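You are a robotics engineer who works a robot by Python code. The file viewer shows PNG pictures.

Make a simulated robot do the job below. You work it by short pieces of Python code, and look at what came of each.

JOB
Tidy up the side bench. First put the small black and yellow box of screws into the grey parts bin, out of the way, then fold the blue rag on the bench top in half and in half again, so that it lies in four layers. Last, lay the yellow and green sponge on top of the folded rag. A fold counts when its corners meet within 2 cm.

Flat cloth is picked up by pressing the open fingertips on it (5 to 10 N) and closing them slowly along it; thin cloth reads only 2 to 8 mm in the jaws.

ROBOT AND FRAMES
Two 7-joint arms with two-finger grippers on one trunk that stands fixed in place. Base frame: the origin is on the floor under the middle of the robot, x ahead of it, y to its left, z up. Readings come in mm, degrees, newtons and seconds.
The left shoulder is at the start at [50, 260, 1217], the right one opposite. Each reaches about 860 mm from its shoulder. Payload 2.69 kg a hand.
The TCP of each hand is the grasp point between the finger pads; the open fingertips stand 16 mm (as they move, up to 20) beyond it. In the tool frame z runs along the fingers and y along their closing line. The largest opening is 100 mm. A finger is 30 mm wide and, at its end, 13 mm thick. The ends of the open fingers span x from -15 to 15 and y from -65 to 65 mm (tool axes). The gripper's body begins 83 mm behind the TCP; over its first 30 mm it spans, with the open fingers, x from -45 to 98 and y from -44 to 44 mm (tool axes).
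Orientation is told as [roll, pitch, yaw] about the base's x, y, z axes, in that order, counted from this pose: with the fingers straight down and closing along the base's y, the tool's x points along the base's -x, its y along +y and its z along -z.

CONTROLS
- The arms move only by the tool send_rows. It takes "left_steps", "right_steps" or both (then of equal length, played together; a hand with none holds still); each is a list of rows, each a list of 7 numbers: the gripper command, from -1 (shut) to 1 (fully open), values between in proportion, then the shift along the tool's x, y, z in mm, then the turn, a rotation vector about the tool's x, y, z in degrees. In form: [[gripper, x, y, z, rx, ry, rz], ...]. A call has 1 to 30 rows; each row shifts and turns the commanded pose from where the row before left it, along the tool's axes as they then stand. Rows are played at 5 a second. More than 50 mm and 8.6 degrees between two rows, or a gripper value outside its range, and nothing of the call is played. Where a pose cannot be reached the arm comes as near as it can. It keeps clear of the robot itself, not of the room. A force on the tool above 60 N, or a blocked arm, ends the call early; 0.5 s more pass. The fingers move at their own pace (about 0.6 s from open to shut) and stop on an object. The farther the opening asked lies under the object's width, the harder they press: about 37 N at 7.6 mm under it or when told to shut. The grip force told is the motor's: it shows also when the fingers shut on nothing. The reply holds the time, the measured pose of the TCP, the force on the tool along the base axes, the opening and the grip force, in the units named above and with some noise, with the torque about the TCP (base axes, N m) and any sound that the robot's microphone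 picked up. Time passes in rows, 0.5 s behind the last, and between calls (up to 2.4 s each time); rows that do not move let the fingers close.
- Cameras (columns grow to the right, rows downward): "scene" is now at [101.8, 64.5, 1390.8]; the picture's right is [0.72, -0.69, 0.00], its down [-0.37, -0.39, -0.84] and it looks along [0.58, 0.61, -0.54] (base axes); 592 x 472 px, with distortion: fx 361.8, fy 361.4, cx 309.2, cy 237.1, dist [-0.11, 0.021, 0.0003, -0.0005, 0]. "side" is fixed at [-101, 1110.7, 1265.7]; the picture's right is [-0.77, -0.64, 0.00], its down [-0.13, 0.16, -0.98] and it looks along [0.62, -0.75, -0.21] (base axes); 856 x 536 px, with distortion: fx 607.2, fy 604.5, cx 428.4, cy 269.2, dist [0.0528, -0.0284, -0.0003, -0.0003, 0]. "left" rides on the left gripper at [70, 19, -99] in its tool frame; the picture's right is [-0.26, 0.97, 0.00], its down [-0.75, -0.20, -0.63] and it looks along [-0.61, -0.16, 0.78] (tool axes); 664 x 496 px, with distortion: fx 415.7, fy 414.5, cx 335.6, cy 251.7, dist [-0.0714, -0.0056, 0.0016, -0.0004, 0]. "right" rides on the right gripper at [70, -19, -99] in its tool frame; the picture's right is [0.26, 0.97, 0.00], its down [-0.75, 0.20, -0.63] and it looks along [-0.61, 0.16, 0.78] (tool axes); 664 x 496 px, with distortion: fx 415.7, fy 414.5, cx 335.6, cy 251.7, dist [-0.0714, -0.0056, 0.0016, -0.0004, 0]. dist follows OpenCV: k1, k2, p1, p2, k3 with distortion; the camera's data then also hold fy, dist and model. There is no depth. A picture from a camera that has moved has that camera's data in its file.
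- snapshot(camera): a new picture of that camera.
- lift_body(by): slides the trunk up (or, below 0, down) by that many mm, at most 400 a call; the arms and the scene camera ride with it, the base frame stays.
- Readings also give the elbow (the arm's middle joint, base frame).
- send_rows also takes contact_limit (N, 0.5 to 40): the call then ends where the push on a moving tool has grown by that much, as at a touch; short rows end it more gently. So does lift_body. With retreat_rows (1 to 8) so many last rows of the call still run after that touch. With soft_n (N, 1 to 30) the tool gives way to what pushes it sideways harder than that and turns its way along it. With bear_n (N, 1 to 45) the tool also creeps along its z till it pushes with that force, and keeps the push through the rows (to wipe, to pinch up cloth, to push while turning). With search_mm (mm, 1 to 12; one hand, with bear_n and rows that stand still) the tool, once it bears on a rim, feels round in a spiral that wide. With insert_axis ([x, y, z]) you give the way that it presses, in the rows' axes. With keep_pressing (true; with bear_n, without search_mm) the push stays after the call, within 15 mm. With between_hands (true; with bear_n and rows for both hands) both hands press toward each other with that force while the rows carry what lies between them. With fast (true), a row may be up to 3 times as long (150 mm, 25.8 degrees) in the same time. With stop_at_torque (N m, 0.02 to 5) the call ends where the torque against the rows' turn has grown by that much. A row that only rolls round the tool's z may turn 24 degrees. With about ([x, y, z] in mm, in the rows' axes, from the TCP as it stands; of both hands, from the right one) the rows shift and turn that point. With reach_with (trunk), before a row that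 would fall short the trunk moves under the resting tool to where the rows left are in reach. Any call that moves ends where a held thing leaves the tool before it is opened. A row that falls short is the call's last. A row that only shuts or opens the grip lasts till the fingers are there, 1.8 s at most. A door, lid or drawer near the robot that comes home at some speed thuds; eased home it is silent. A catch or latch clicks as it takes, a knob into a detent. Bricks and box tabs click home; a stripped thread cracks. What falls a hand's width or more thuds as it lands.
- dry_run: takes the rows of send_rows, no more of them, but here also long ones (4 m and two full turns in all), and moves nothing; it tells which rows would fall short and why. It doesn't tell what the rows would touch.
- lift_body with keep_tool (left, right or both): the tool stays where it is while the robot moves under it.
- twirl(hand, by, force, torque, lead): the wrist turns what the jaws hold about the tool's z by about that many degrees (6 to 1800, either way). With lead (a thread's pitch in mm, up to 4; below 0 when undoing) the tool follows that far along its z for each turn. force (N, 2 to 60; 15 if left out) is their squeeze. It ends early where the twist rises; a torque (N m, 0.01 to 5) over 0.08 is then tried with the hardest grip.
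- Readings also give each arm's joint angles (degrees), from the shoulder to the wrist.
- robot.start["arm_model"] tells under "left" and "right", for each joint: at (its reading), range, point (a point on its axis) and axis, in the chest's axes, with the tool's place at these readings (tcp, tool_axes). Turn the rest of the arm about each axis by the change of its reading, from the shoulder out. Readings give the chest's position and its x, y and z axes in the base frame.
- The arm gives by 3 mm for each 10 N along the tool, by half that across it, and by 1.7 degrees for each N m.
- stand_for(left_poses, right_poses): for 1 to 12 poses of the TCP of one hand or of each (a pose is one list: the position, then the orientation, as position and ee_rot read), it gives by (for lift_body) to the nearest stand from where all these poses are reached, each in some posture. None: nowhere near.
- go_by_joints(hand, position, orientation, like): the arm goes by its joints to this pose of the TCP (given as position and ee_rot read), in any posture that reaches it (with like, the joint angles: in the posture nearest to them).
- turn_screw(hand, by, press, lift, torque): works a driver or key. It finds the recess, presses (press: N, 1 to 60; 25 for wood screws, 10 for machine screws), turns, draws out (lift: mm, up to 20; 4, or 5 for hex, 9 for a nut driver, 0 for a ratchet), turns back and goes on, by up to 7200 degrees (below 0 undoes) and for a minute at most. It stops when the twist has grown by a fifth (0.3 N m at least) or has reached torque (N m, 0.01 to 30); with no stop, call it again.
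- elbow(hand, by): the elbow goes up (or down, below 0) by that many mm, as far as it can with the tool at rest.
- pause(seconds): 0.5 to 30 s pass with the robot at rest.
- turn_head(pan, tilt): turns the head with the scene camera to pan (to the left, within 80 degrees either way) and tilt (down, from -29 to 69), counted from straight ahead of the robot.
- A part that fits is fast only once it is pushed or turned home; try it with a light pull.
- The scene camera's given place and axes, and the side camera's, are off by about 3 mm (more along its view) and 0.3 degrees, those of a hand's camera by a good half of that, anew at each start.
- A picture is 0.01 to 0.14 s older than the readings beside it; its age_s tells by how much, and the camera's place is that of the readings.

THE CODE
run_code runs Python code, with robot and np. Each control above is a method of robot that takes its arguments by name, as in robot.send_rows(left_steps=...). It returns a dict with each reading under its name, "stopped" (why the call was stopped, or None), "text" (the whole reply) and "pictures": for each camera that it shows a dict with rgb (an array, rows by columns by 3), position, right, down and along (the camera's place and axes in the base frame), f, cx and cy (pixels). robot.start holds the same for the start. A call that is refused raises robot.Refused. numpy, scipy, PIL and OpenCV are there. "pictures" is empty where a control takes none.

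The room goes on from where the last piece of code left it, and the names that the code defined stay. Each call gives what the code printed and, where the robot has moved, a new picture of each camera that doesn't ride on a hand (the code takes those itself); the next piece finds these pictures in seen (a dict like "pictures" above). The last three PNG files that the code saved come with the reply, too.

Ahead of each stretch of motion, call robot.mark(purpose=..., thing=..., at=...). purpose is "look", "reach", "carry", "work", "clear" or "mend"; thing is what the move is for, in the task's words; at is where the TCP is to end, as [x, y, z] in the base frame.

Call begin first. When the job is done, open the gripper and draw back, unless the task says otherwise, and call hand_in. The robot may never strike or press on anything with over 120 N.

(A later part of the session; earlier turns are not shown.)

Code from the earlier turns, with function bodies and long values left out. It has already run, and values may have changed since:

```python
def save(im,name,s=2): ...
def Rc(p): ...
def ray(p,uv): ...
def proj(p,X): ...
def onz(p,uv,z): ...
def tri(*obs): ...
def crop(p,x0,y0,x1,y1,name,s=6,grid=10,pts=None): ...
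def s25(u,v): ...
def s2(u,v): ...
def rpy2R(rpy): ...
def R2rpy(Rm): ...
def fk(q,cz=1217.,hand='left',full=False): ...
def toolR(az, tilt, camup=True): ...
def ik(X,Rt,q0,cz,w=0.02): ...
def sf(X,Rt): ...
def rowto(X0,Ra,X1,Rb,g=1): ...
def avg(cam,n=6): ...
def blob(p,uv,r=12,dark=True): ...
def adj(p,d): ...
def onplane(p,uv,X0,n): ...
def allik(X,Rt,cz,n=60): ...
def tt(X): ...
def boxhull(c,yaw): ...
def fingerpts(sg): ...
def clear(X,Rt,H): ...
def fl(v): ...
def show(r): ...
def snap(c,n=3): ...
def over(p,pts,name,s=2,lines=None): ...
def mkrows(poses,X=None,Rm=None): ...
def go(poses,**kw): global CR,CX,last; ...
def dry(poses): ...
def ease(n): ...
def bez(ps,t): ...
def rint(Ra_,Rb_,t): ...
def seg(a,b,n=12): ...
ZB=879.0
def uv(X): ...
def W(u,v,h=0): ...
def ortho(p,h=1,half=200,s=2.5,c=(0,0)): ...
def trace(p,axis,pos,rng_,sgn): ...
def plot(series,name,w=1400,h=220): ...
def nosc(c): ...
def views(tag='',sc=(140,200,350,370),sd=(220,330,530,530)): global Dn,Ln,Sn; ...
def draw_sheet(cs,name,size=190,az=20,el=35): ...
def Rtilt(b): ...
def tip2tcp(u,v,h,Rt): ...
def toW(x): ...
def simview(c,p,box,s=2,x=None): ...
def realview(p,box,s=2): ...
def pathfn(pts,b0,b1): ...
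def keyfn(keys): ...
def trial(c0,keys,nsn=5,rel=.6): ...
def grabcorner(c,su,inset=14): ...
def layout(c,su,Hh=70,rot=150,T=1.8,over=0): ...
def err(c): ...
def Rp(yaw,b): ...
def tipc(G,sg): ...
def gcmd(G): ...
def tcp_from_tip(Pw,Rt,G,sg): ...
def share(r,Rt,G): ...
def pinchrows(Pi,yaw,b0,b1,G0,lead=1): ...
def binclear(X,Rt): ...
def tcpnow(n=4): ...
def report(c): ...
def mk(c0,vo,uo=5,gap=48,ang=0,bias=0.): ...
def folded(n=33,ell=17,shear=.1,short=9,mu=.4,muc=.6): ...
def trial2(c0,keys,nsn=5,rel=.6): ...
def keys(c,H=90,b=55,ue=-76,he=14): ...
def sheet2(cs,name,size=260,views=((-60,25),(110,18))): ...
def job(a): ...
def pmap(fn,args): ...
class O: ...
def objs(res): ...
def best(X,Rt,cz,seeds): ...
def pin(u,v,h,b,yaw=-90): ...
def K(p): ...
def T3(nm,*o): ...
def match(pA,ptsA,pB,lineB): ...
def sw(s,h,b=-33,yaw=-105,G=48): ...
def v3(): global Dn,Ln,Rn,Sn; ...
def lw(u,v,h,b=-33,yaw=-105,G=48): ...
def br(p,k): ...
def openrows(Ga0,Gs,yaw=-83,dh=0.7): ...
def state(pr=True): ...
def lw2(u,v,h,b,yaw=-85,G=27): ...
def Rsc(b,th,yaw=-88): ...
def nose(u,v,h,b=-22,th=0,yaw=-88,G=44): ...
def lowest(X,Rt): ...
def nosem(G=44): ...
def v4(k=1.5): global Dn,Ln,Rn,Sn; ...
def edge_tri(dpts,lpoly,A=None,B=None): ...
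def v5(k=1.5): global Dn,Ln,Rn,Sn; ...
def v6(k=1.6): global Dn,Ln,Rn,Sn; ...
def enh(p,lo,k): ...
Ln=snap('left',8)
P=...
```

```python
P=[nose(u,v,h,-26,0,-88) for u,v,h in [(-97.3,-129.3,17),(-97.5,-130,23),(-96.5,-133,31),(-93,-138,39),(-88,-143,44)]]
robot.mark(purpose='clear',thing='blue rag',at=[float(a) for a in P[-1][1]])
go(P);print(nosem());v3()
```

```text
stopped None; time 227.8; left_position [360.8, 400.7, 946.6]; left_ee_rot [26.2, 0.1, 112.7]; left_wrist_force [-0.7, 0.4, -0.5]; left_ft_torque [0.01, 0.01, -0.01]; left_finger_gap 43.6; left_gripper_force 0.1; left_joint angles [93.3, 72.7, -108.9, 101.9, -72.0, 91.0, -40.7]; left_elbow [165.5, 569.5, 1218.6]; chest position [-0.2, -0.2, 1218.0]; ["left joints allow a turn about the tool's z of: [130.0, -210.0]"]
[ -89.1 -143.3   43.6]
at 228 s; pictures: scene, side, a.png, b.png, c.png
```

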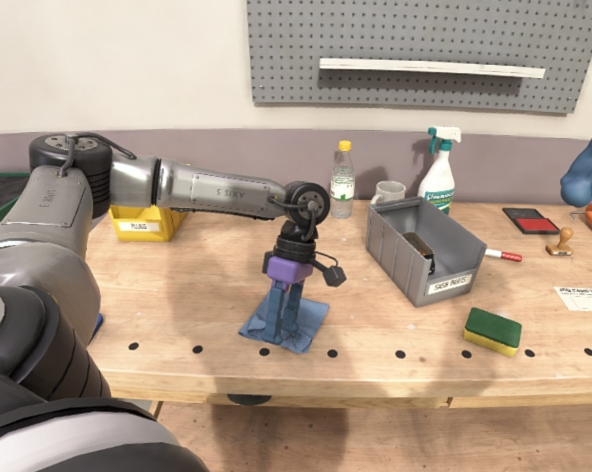

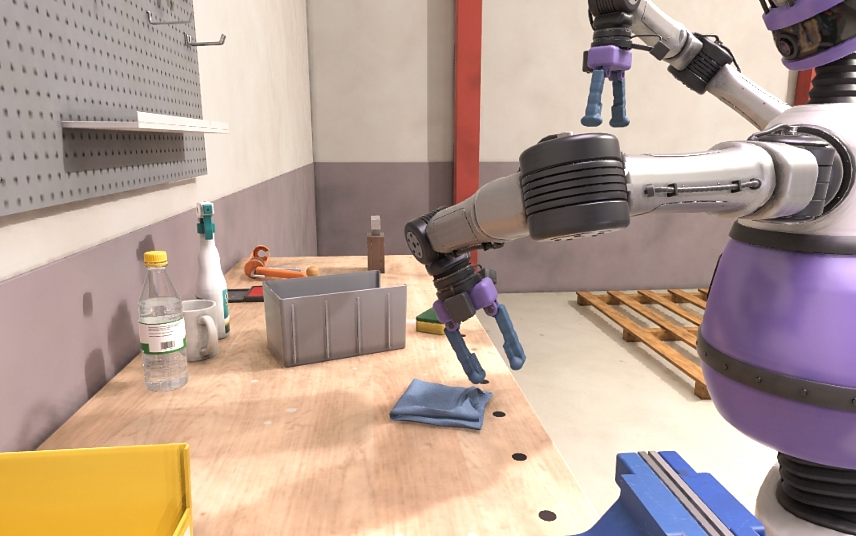

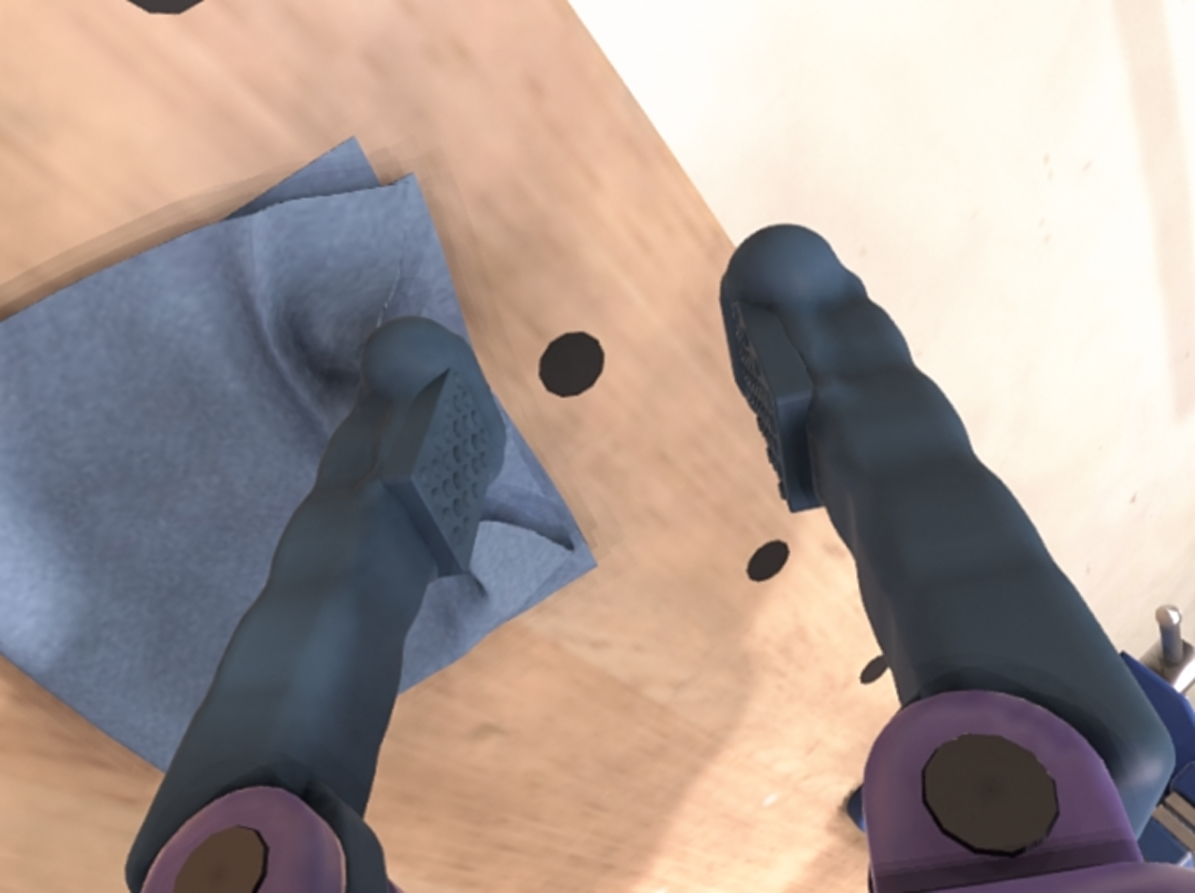

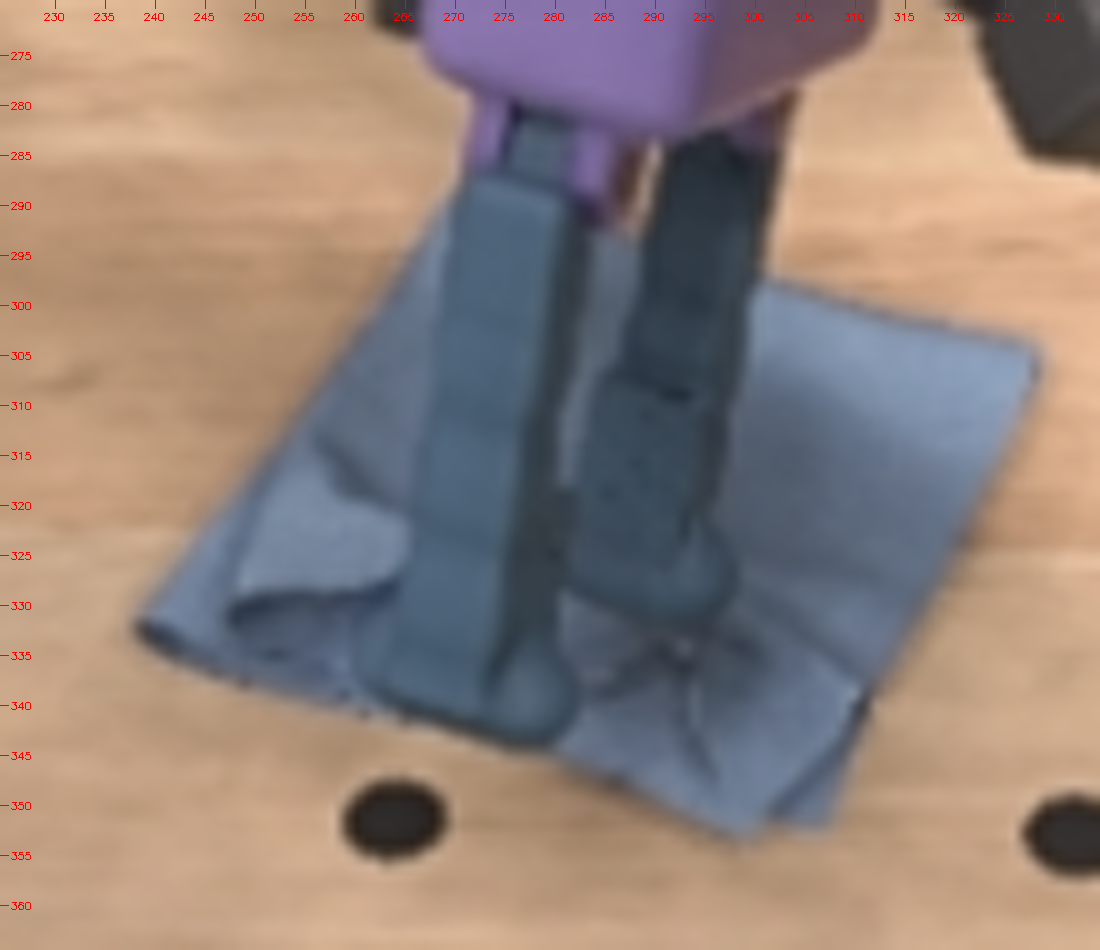

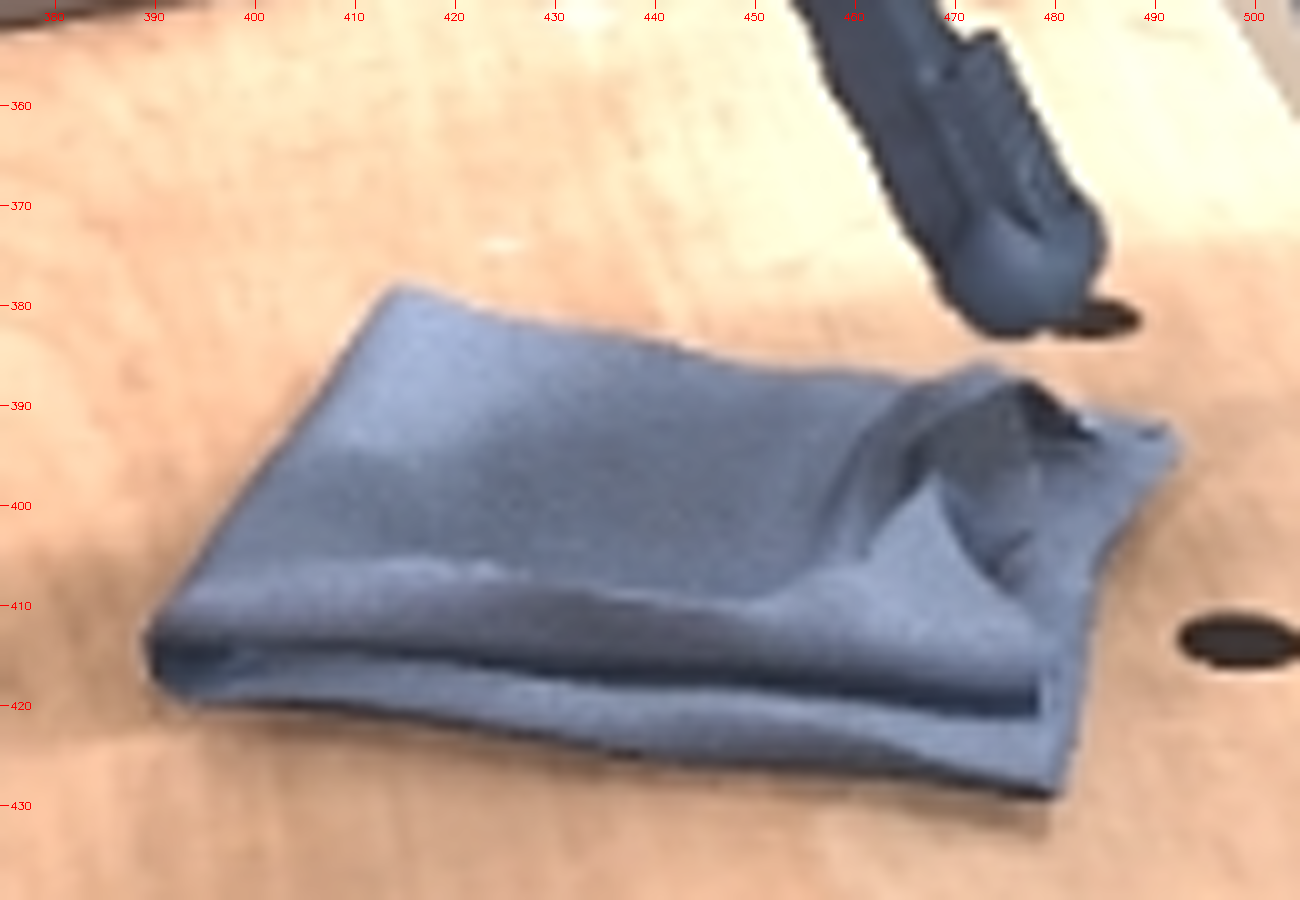

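```python
Ln=snap('left',10);Dn=snap('side',12);Rn=snap('right',12);Sn=snap('scene',12)
crop(br(Ln,1.5),110,60,350,350,'a.png',4,grid=10)
crop(br(Dn,1.4),445,378,500,435,'b.png',18,grid=5)
crop(br(Rn,1.4),560,80,664,190,'c.png',9,grid=5)
```

```text
at 228 s; pictures: a.png, b.png, c.png
```

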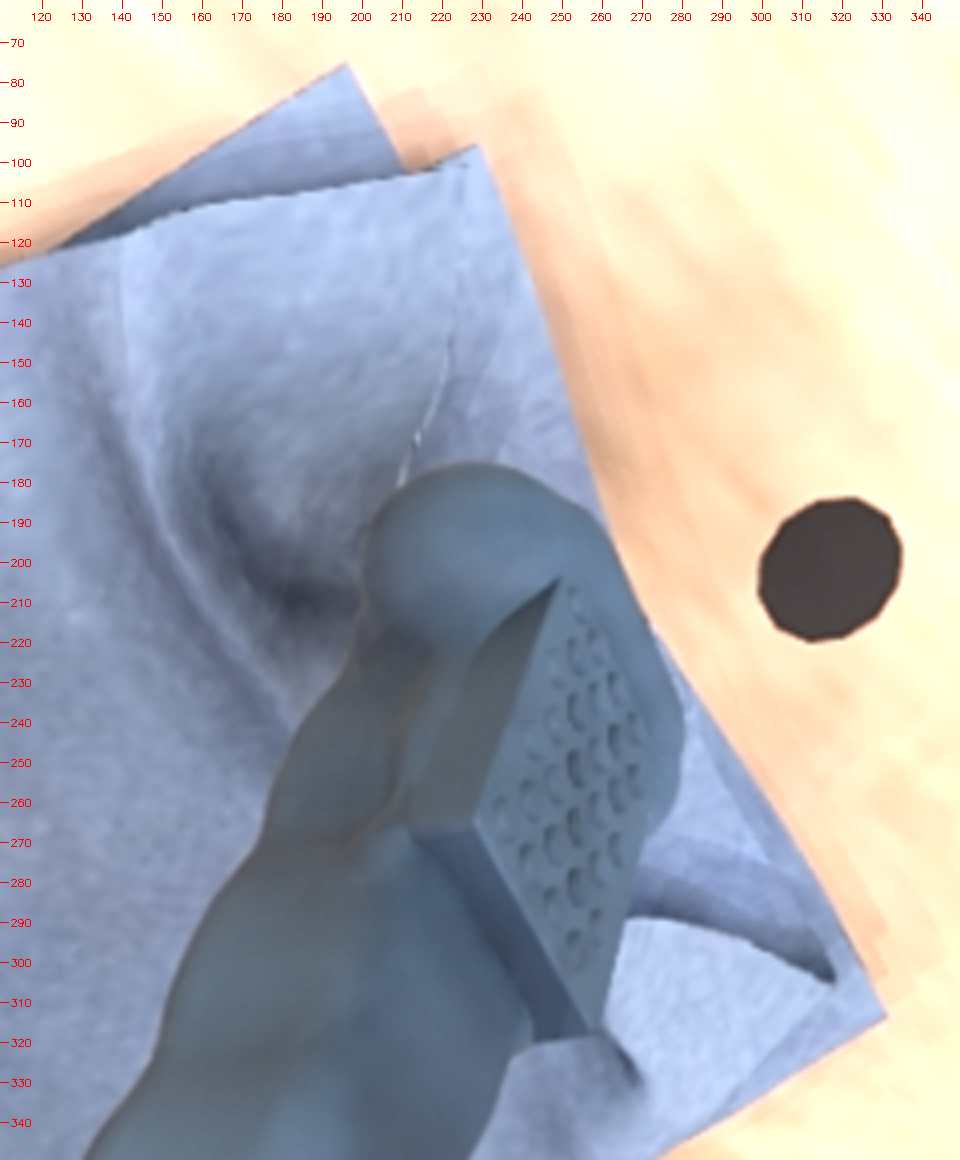

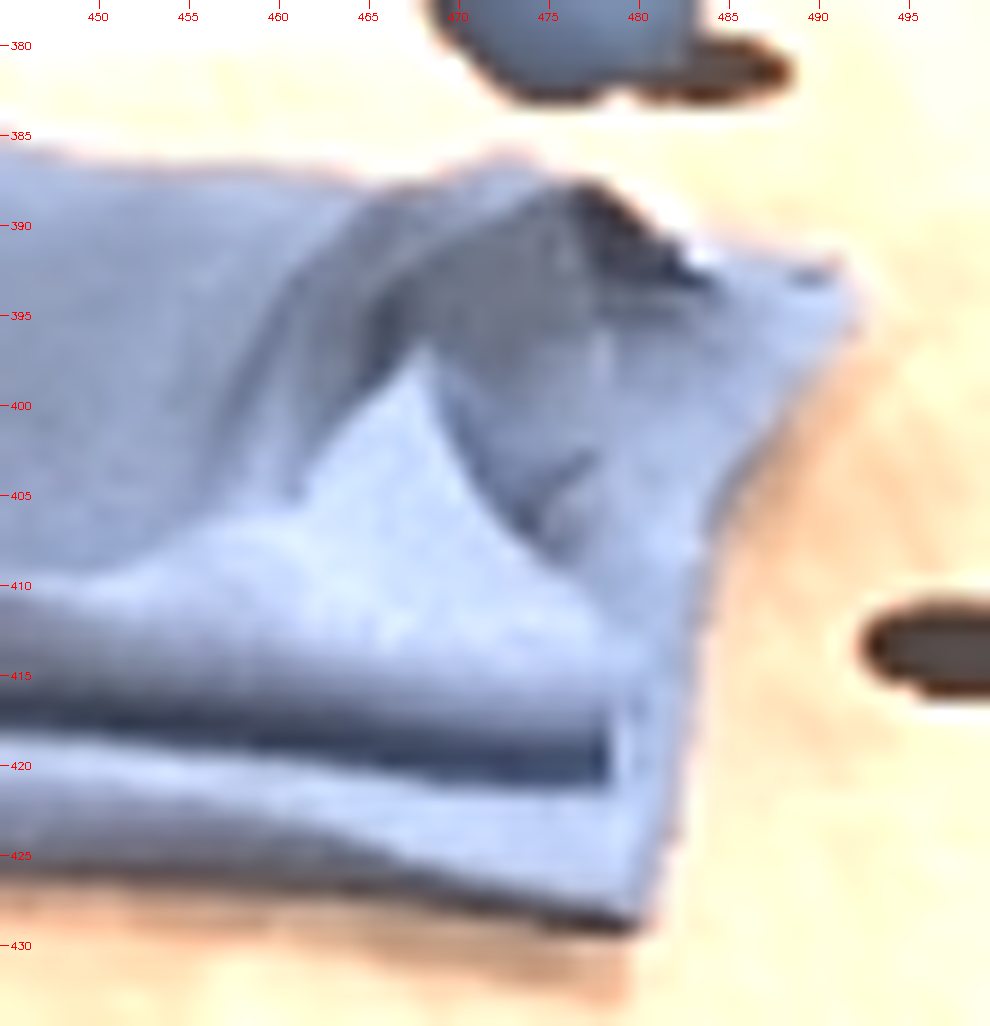

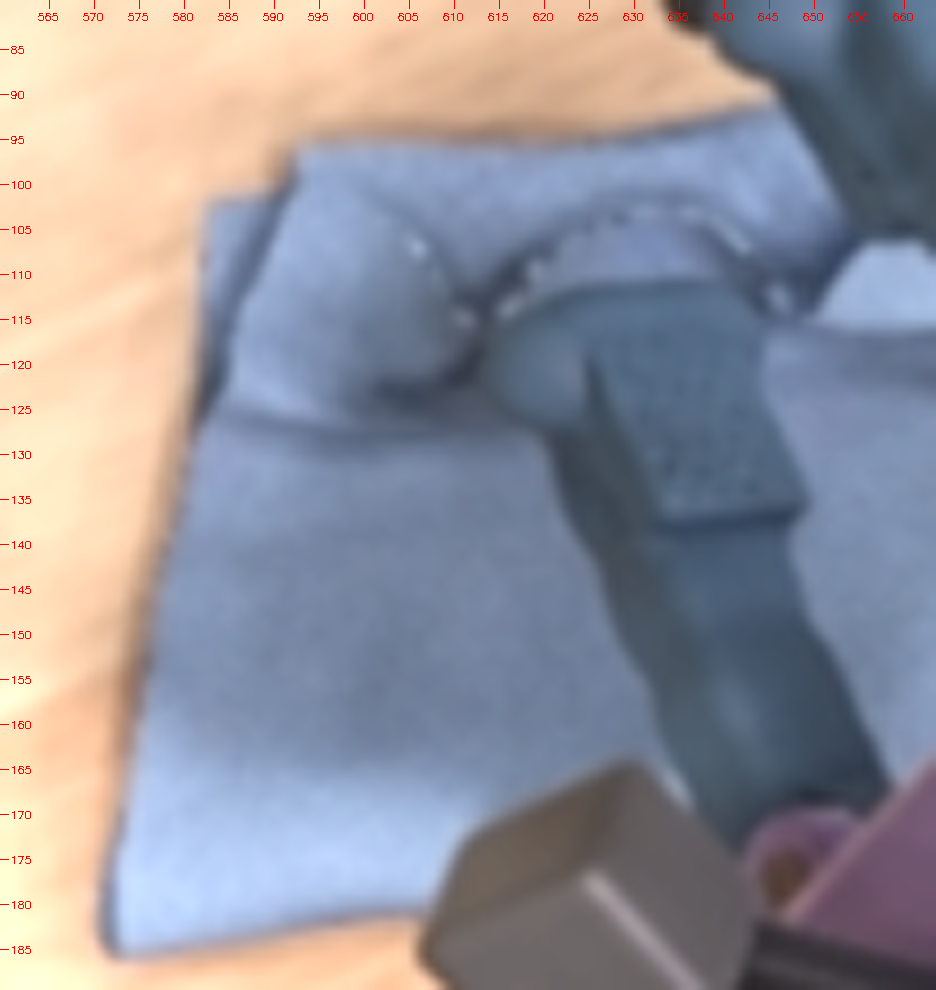

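```python
T3('Flow',(Dn,(491.2,392.5)),(Ln,(226.5,100)))
print('Ftop',np.round(uv(onz(Ln,(229,95.5),ZB+3)),1),'Nlow',np.round(uv(onz(Ln,(196.3,75),ZB+0.6)),1))
T3('wave',(Dn,(476.5,387.7)),(Rn,(612.5,115.5)),(Sn,(292.5,333.5)))
T3('mitre',(Dn,(468.3,396.8)),(Rn,(648,115.5)))
T3('tubeflap',(Dn,(478.7,417)),(Ln,(318,304.5)),(Sn,(247.5,330.5)))
T3('tubenear',(Dn,(480.5,428.5)),(Ln,(331,314)),(Sn,(238.5,332.5)))
T3('openhump',(Dn,(473,386)),(Rn,(584.5,122)),(Ln,(150,114)))
T3('mid',(Dn,(477,403)),(Rn,(632,102.5)))
for n in ('L_open','Ntop'): print(n, n in globals())
```

```text
Flow [-100.1 -182.     4.6] [0.5, 0.5]
Ftop [-101.4 -182.8    3. ] Nlow [ -93.2 -193.1    0.6]
wave [ -82.4 -158.2   20.3] [1.2, 0.6, 0.6]
mitre [ -82.3 -112.1   24.8] [0.9, 0.9]
tubeflap [-106.   -76.9   13.1] [1.6, 1.9, 0.6]
tubenear [-112.4  -59.8    5.6] [2.1, 2.4, 1.0]
openhump [ -71.1 -187.6    9.3] [0.8, 1.0, 1.6]
mid [ -92.7 -128.3    9. ] [0.7, 0.7]
L_open False
Ntop False
at 228 s; pictures: none, as the robot has not moved
```

```python
def line_vh(p,px):
    a=uv(onz(p,px,ZB));b=uv(onz(p,px,ZB+20));return a,b
def circ(obs):
    A=[];B=[]
    for p,px,sg in obs:
        a,b=line_vh(p,px);d=(b-a)[1:];d/=np.linalg.norm(d);n=np.array([d[1],-d[0]])*sg  # n points to +v for sg=1
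        A.append([n[0],n[1],1]);B.append(n@a[1:]);print('  ',np.round(a,1),np.round(b,1))
    return np.array(A),np.array(B)
for nm,obs in dict(flap=[(Ln,(318.3,305.3),1),(Sn,(247.0,330.5),1),(Dn,(478.5,421.7),1)],near=[(Ln,(331,314),1),(Sn,(238.0,332.3),1),(Dn,(480,429.7),1)]).items():
    print(nm);A,B=circ(obs)
    for r in (3,4,5,6):
        s=np.linalg.lstsq(A[:,:2],B-r,rcond=None);print(r,np.round(s[0],1),np.round(A[:,:2]@s[0]+r-B,1))
crop(br(Sn,1.5),232,310,272,345,'a.png',26,grid=5)
crop(br(Ln,1.5),255,255,345,350,'b.png',10,grid=5)
```

```text
flap
   [-106.7  -62.7    0. ] [-103.2  -81.7   20. ]
   [-97.2 -68.9   0. ] [-111.8  -80.9   20. ]
   [-104.4  -89.1    0. ] [-114.2  -49.4   20. ]
3 [-77.2   9.6] [-0.9  0.8 -0.2]
4 [-78.7   9.9] [-0.7  0.7 -0.2]
5 [-80.2  10.3] [-0.6  0.6 -0.1]
6 [-81.7  10.6] [-0.5  0.4 -0.1]
near
   [-111.8  -52.1    0. ] [-107.7  -72.4   20. ]
   [-108.6  -56.3    0. ] [-122.8  -68.8   20. ]
   [-112.2  -66.7    0. ] [-121.7  -28.1   20. ]
3 [-62.8   5.5] [-0.5  0.5 -0.1]
4 [-64.3   5.8] [-0.4  0.4 -0.1]
5 [-65.8   6.1] [-0.2  0.2 -0.1]
6 [-67.3   6.4] [-0.1  0.1 -0. ]
at 228 s; pictures: a.png, b.png
```

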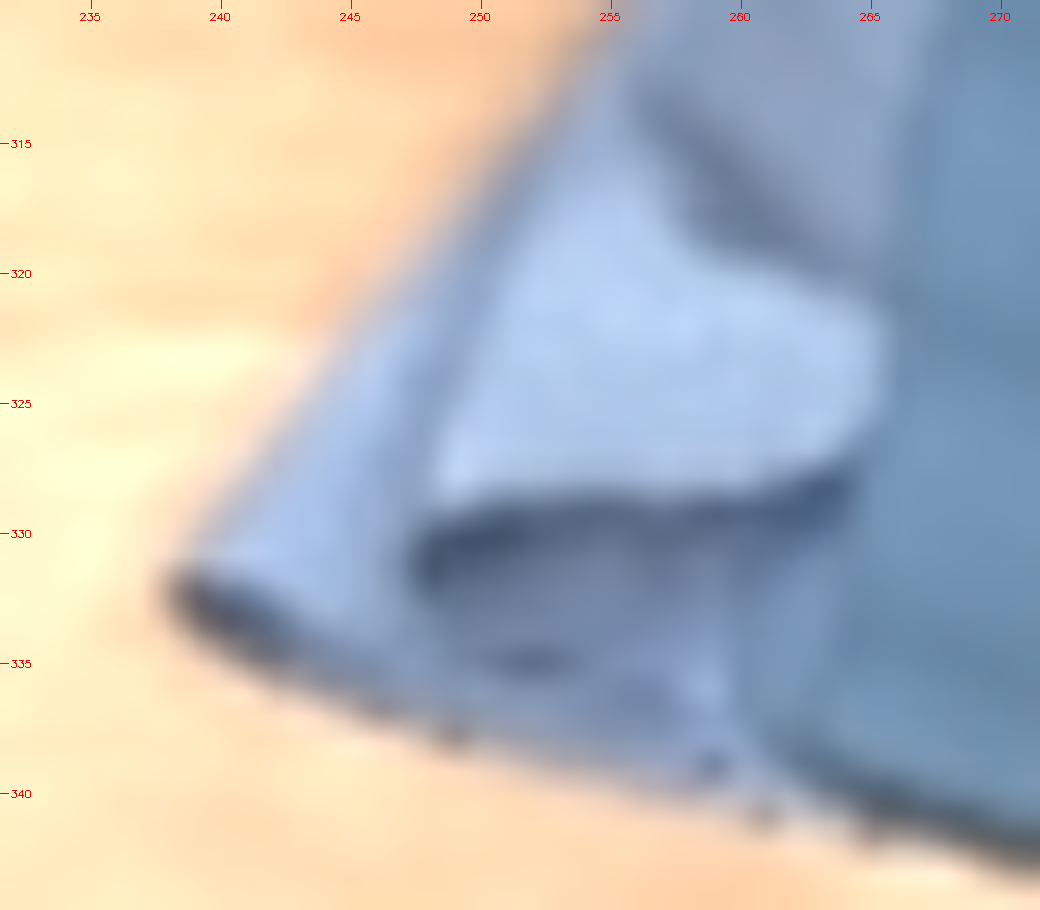

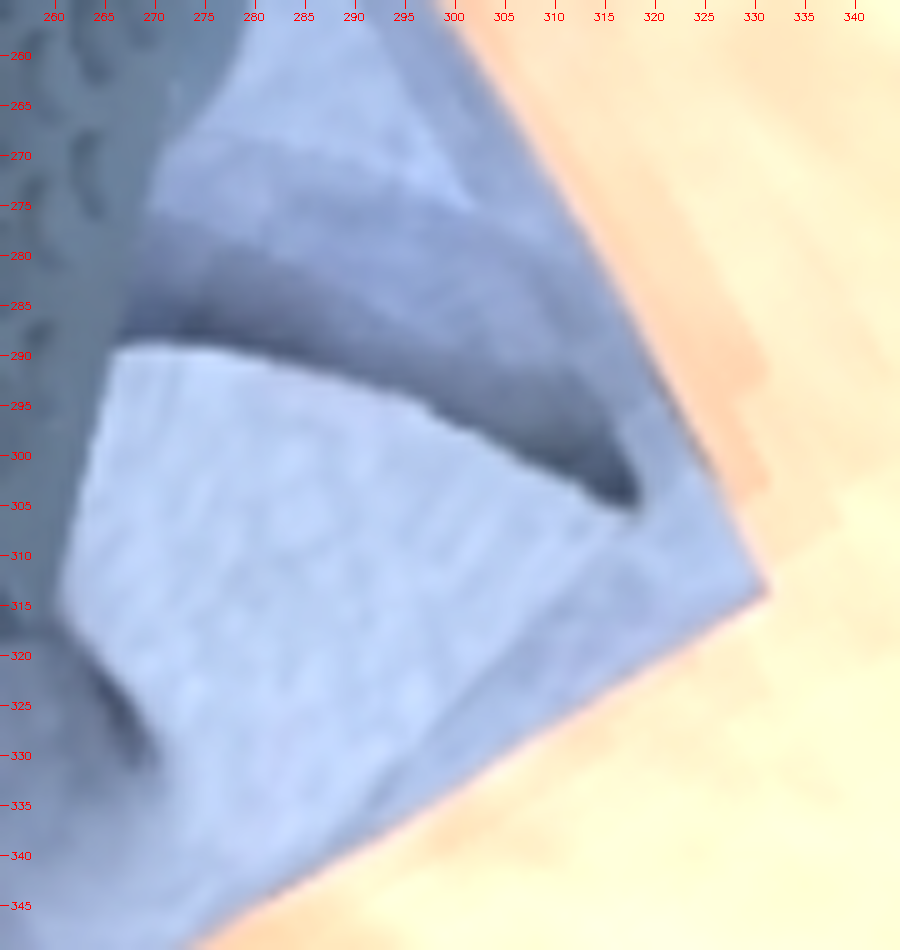

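```python
P3=T3('ridgebase',(Dn,(461.5,405.5)),(Ln,(270,332)))
T3('ridgebase3',(Dn,(461.5,405.5)),(Sn,(259,319)))
T3('ridgebaseLS',(Ln,(270,332)),(Sn,(259,319)))
edge_tri([(249,329),(253,328.5),(258,328.5),(262,327.5),(265,325)],[(255,292),(266,289.5),(275,289.5),(285,291.5),(295,294.5),(305,300),(314,304),(318,305.5)],Sn,Ln)
edge_tri([(470,401),(472,405),(475,408.5),(478,412)],[(255,292),(266,289.5),(275,289.5),(285,291.5),(295,294.5),(305,300),(314,304),(318,305.5)],Dn,Ln)
```

```text
ridgebase [-79.  -84.2  23. ] [2.0, 2.0]
ridgebase3 [-80.  -86.3  22.2] [0.5, 0.5]
ridgebaseLS [-77.5 -84.1  21.5] [1.6, 1.6]
(249, 329) [-102.1  -78.    13.2] 0.0
(253, 328.5) [-98.3 -84.4  13.9] 0.0
(258, 328.5) [-92.3 -91.2  11.5] 0.0
(262, 327.5) [-85.8 -95.8  10.2] 0.0
(265, 325) [ -87.3 -104.1   22.1] 0.0
(470, 401) [ -87.9 -103.6   22.3] 0.0
(472, 405) [-92.7 -96.9  19.8] 0.0
(475, 408.5) [-99.7 -86.5  20.2] 0.0
(478, 412) [-104.3  -80.8   18.4] 2.4
at 228 s; pictures: none, as the robot has not moved
```

```python
def heel(u,v,h,b=-26,th=18,yaw=-88,G=44):
    Rt=Rsc(b,th,yaw);return (gcmd(G),W(u,v,h)-Rt@(tipc(G,-1)+np.array([8,0,0])),Rt)
def heelm(G=44):
    Rt=rpy2R(last['left_ee_rot']);X=np.array(last['left_position']);return np.round(uv(X+Rt@(tipc(G,-1)+np.array([8,0,0]))),1)
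print(heelm())
P=[heel(u,v,h,-26,th) for u,v,h,th in [(-86,-153,45,2),(-84.5,-141,46,6),(-83,-127,45,10.5),(-82.5,-114,42,14.5),(-83,-106,37.5,17),(-84.5,-102.5,33,18),(-87,-100,29,18),(-89.5,-97.5,25.8,18),(-92,-95,23,18)]]
dry(P)
robot.mark(purpose='mend',thing='blue rag',at=[float(a) for a in P[-1][1]])
go(P);print(heelm(),nosem());v5();crop(br(Ln,1.5),100,20,400,370,'a.png',3,grid=10)
```

```text
[ -88.5 -159.3   43.6]
every row is in reach
stopped None; time 230.1; left_position [336.8, 453.7, 927.3]; left_ee_rot [25.2, -17.7, 112.7]; left_wrist_force [0.7, 0.3, -0.7]; left_ft_torque [-0.02, -0.02, 0.02]; left_finger_gap 43.6; left_gripper_force 0.0; left_joint angles [93.9, 71.7, -114.8, 101.4, -83.0, 97.9, -34.4]; left_elbow [169.0, 568.5, 1220.3]; chest position [-0.4, 0.1, 1219.0]; ["left joints allow a turn about the tool's z of: [130.0, -200.0]"]
[-92.3 -93.7  23.4] [-92.9 -78.4  28.2]
at 230 s; pictures: scene, side, b.png, c.png, a.png
```

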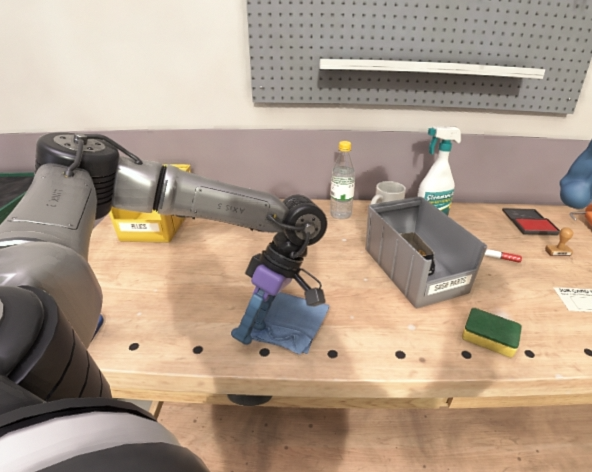

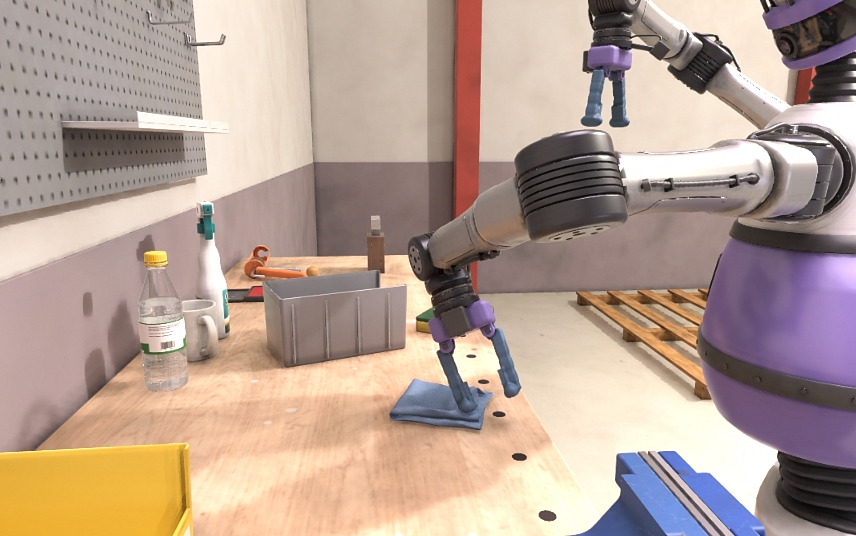

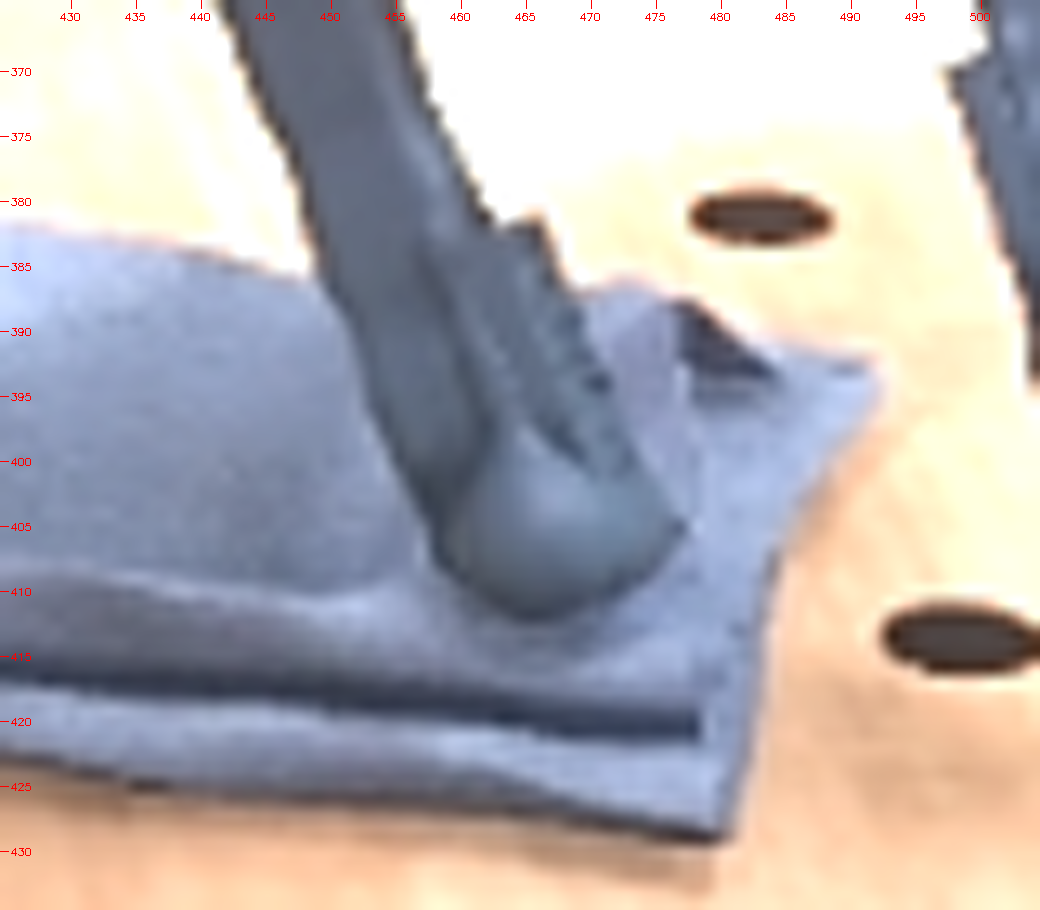

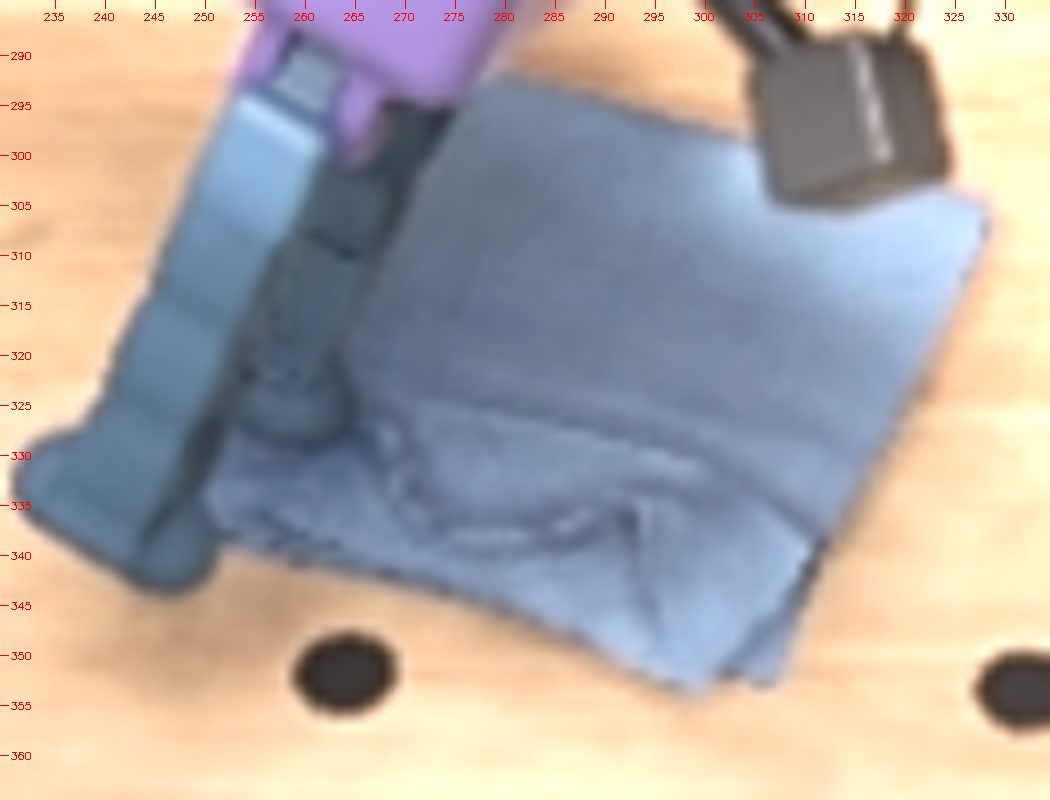

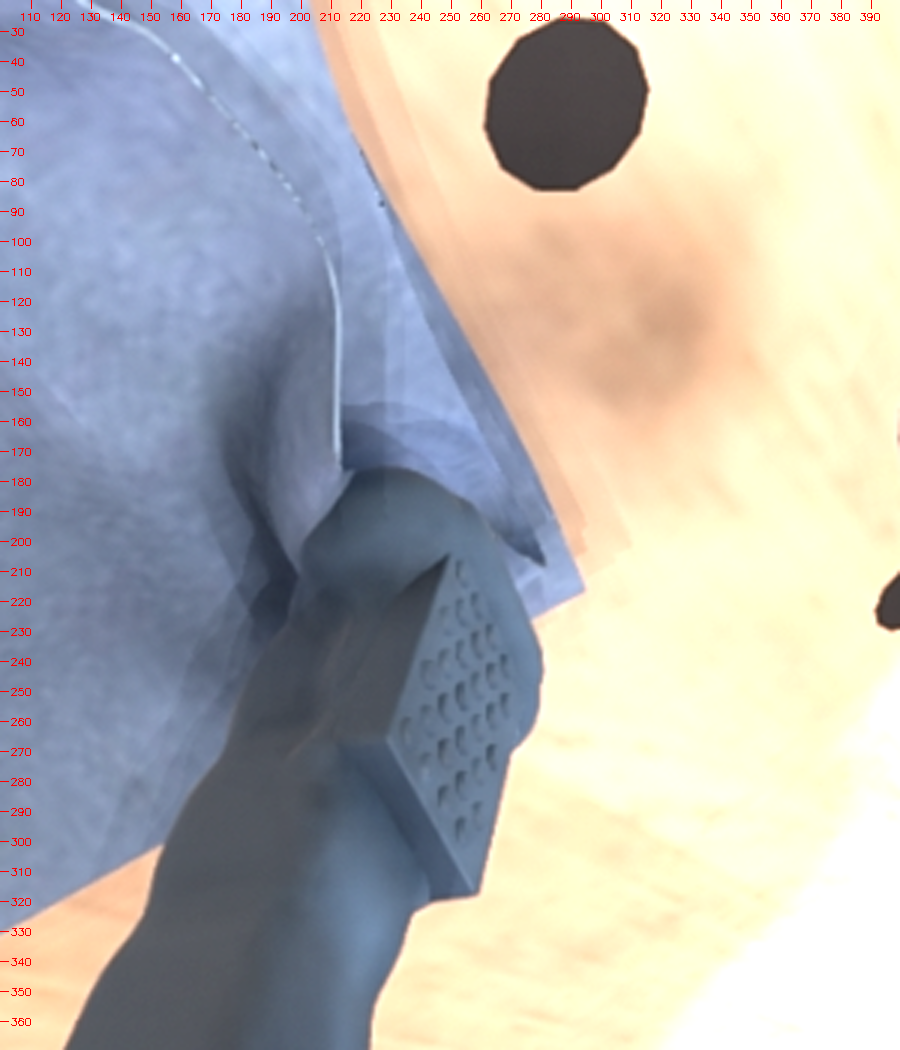

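```python
P=[heel(u,v,h) for u,v,h in [(-92.3,-95,20.5),(-92.8,-94.5,18.2),(-93.8,-92.5,17),(-95,-89.5,16.8),(-96.2,-86.5,17),(-97.2,-84,17.3)]]
robot.mark(purpose='mend',thing='blue rag',at=[float(a) for a in P[-1][1]])
go(P);print(heelm(),nosem());v5();crop(br(Ln,1.5),100,20,400,370,'a.png',3,grid=10)
```

```text
stopped None; time 231.5; left_position [329.5, 459.8, 920.8]; left_ee_rot [25.2, -17.7, 112.7]; left_wrist_force [0.0, 0.1, -1.1]; left_ft_torque [0.03, 0.02, 0.03]; left_finger_gap 43.6; left_gripper_force 0.0; left_joint angles [93.2, 73.3, -115.0, 102.1, -84.2, 97.3, -35.2]; left_elbow [165.9, 573.4, 1218.4]; chest position [-0.5, 0.2, 1219.0]; ["left joints allow a turn about the tool's z of: [130.0, -200.0]"]
[-97.  -85.4  16.9] [-97.6 -70.2  21.7]
at 232 s; pictures: scene, side, b.png, c.png, a.png
```

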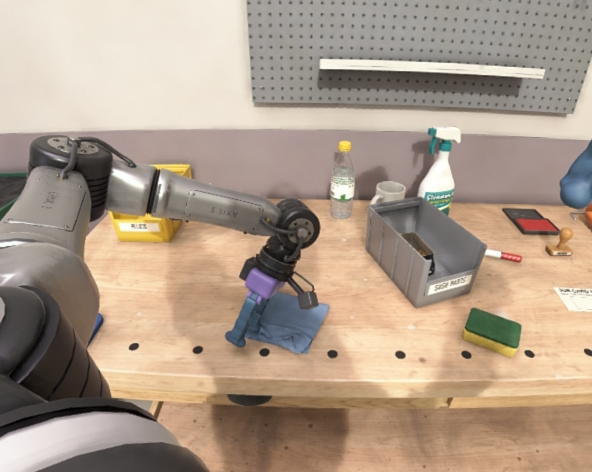

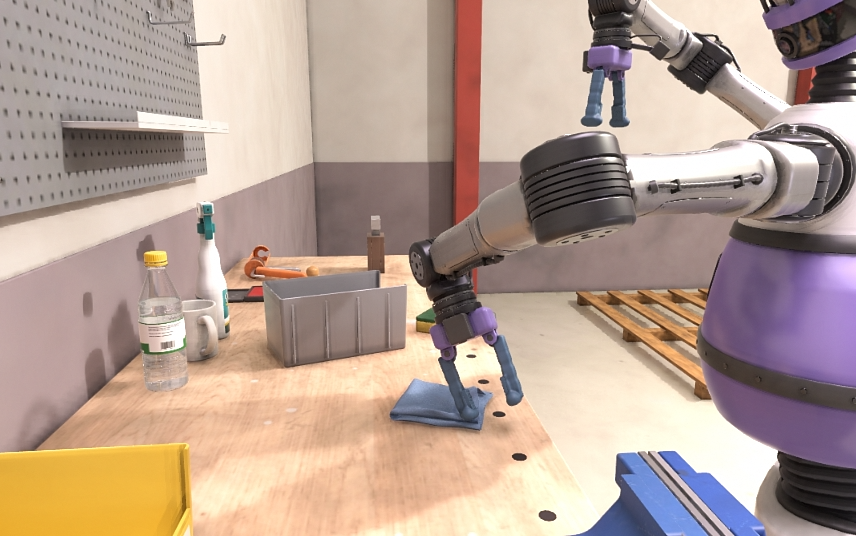

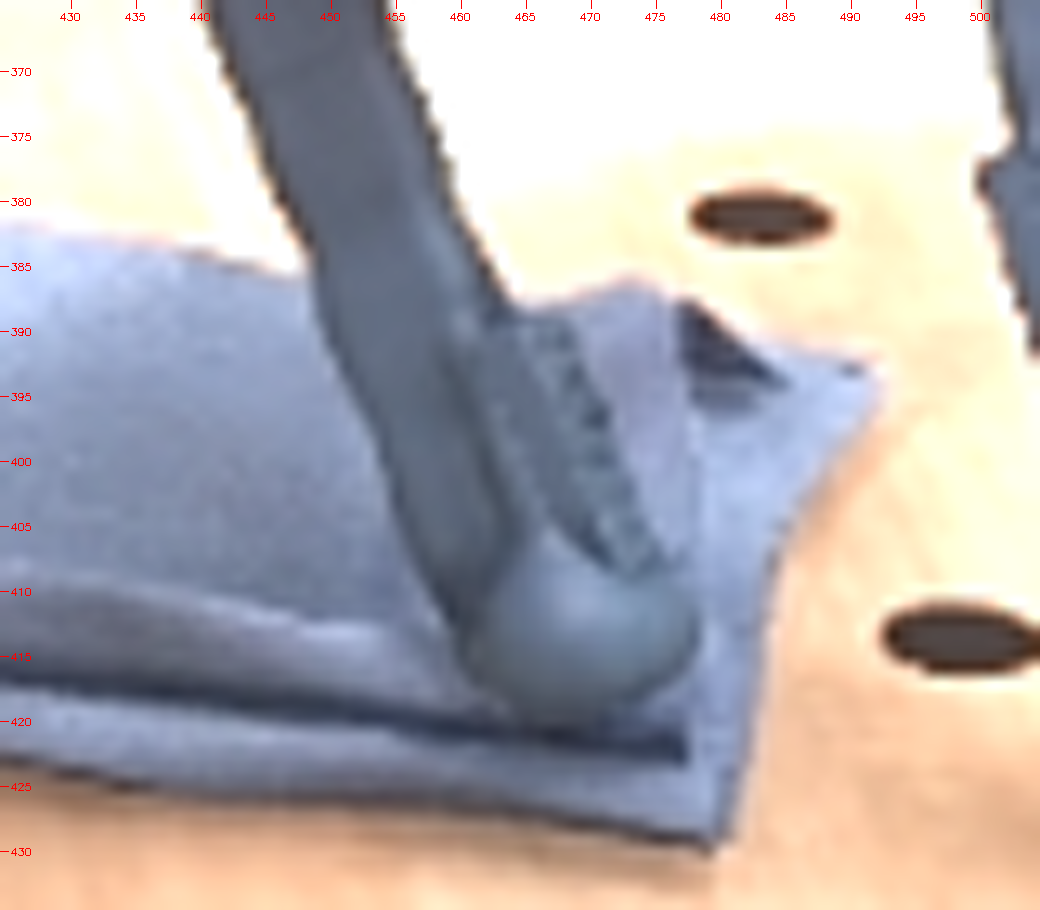

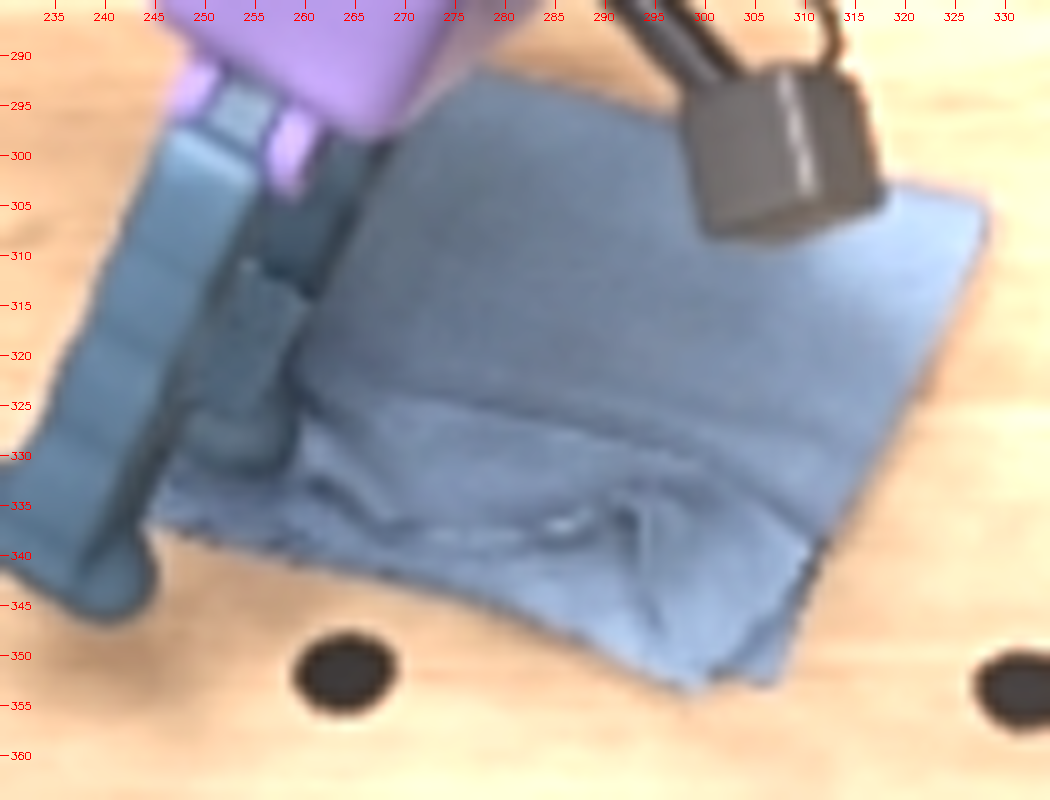

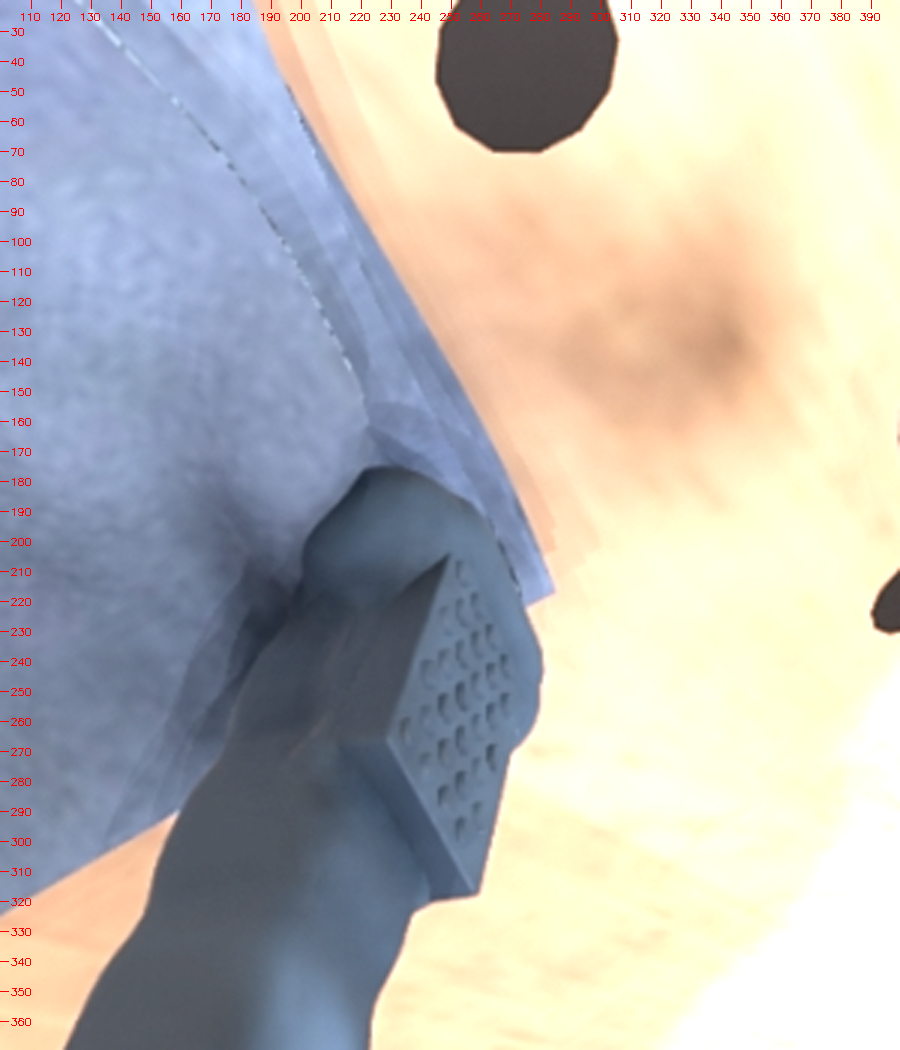

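```python
P=[heel(u,v,h) for u,v,h in [(-98.2,-81.5,17.2),(-99.2,-79,17.2),(-100,-76.5,17.3),(-100.5,-74.5,17.4)]]
robot.mark(purpose='mend',thing='blue rag',at=[float(a) for a in P[-1][1]])
go(P);print(heelm(),nosem());v5();crop(br(Rn,1.4),560,70,664,190,'a.png',8,grid=5)
```

```text
stopped None; time 232.8; left_position [321.7, 468.8, 920.0]; left_ee_rot [25.4, -18.1, 112.6]; left_wrist_force [-0.2, -0.4, 0.8]; left_ft_torque [0.0, 0.01, -0.02]; left_finger_gap 43.6; left_gripper_force 0.0; left_joint angles [93.2, 74.6, -115.1, 102.3, -84.9, 97.8, -36.1]; left_elbow [156.2, 570.2, 1214.5]; chest position [-0.3, 0.0, 1219.0]; ["left joints allow a turn about the tool's z of: [130.0, -200.0]"]
[-101.2  -74.1   16. ] [-101.8  -58.9   21. ]
at 233 s; pictures: scene, side, b.png, c.png, a.png
```

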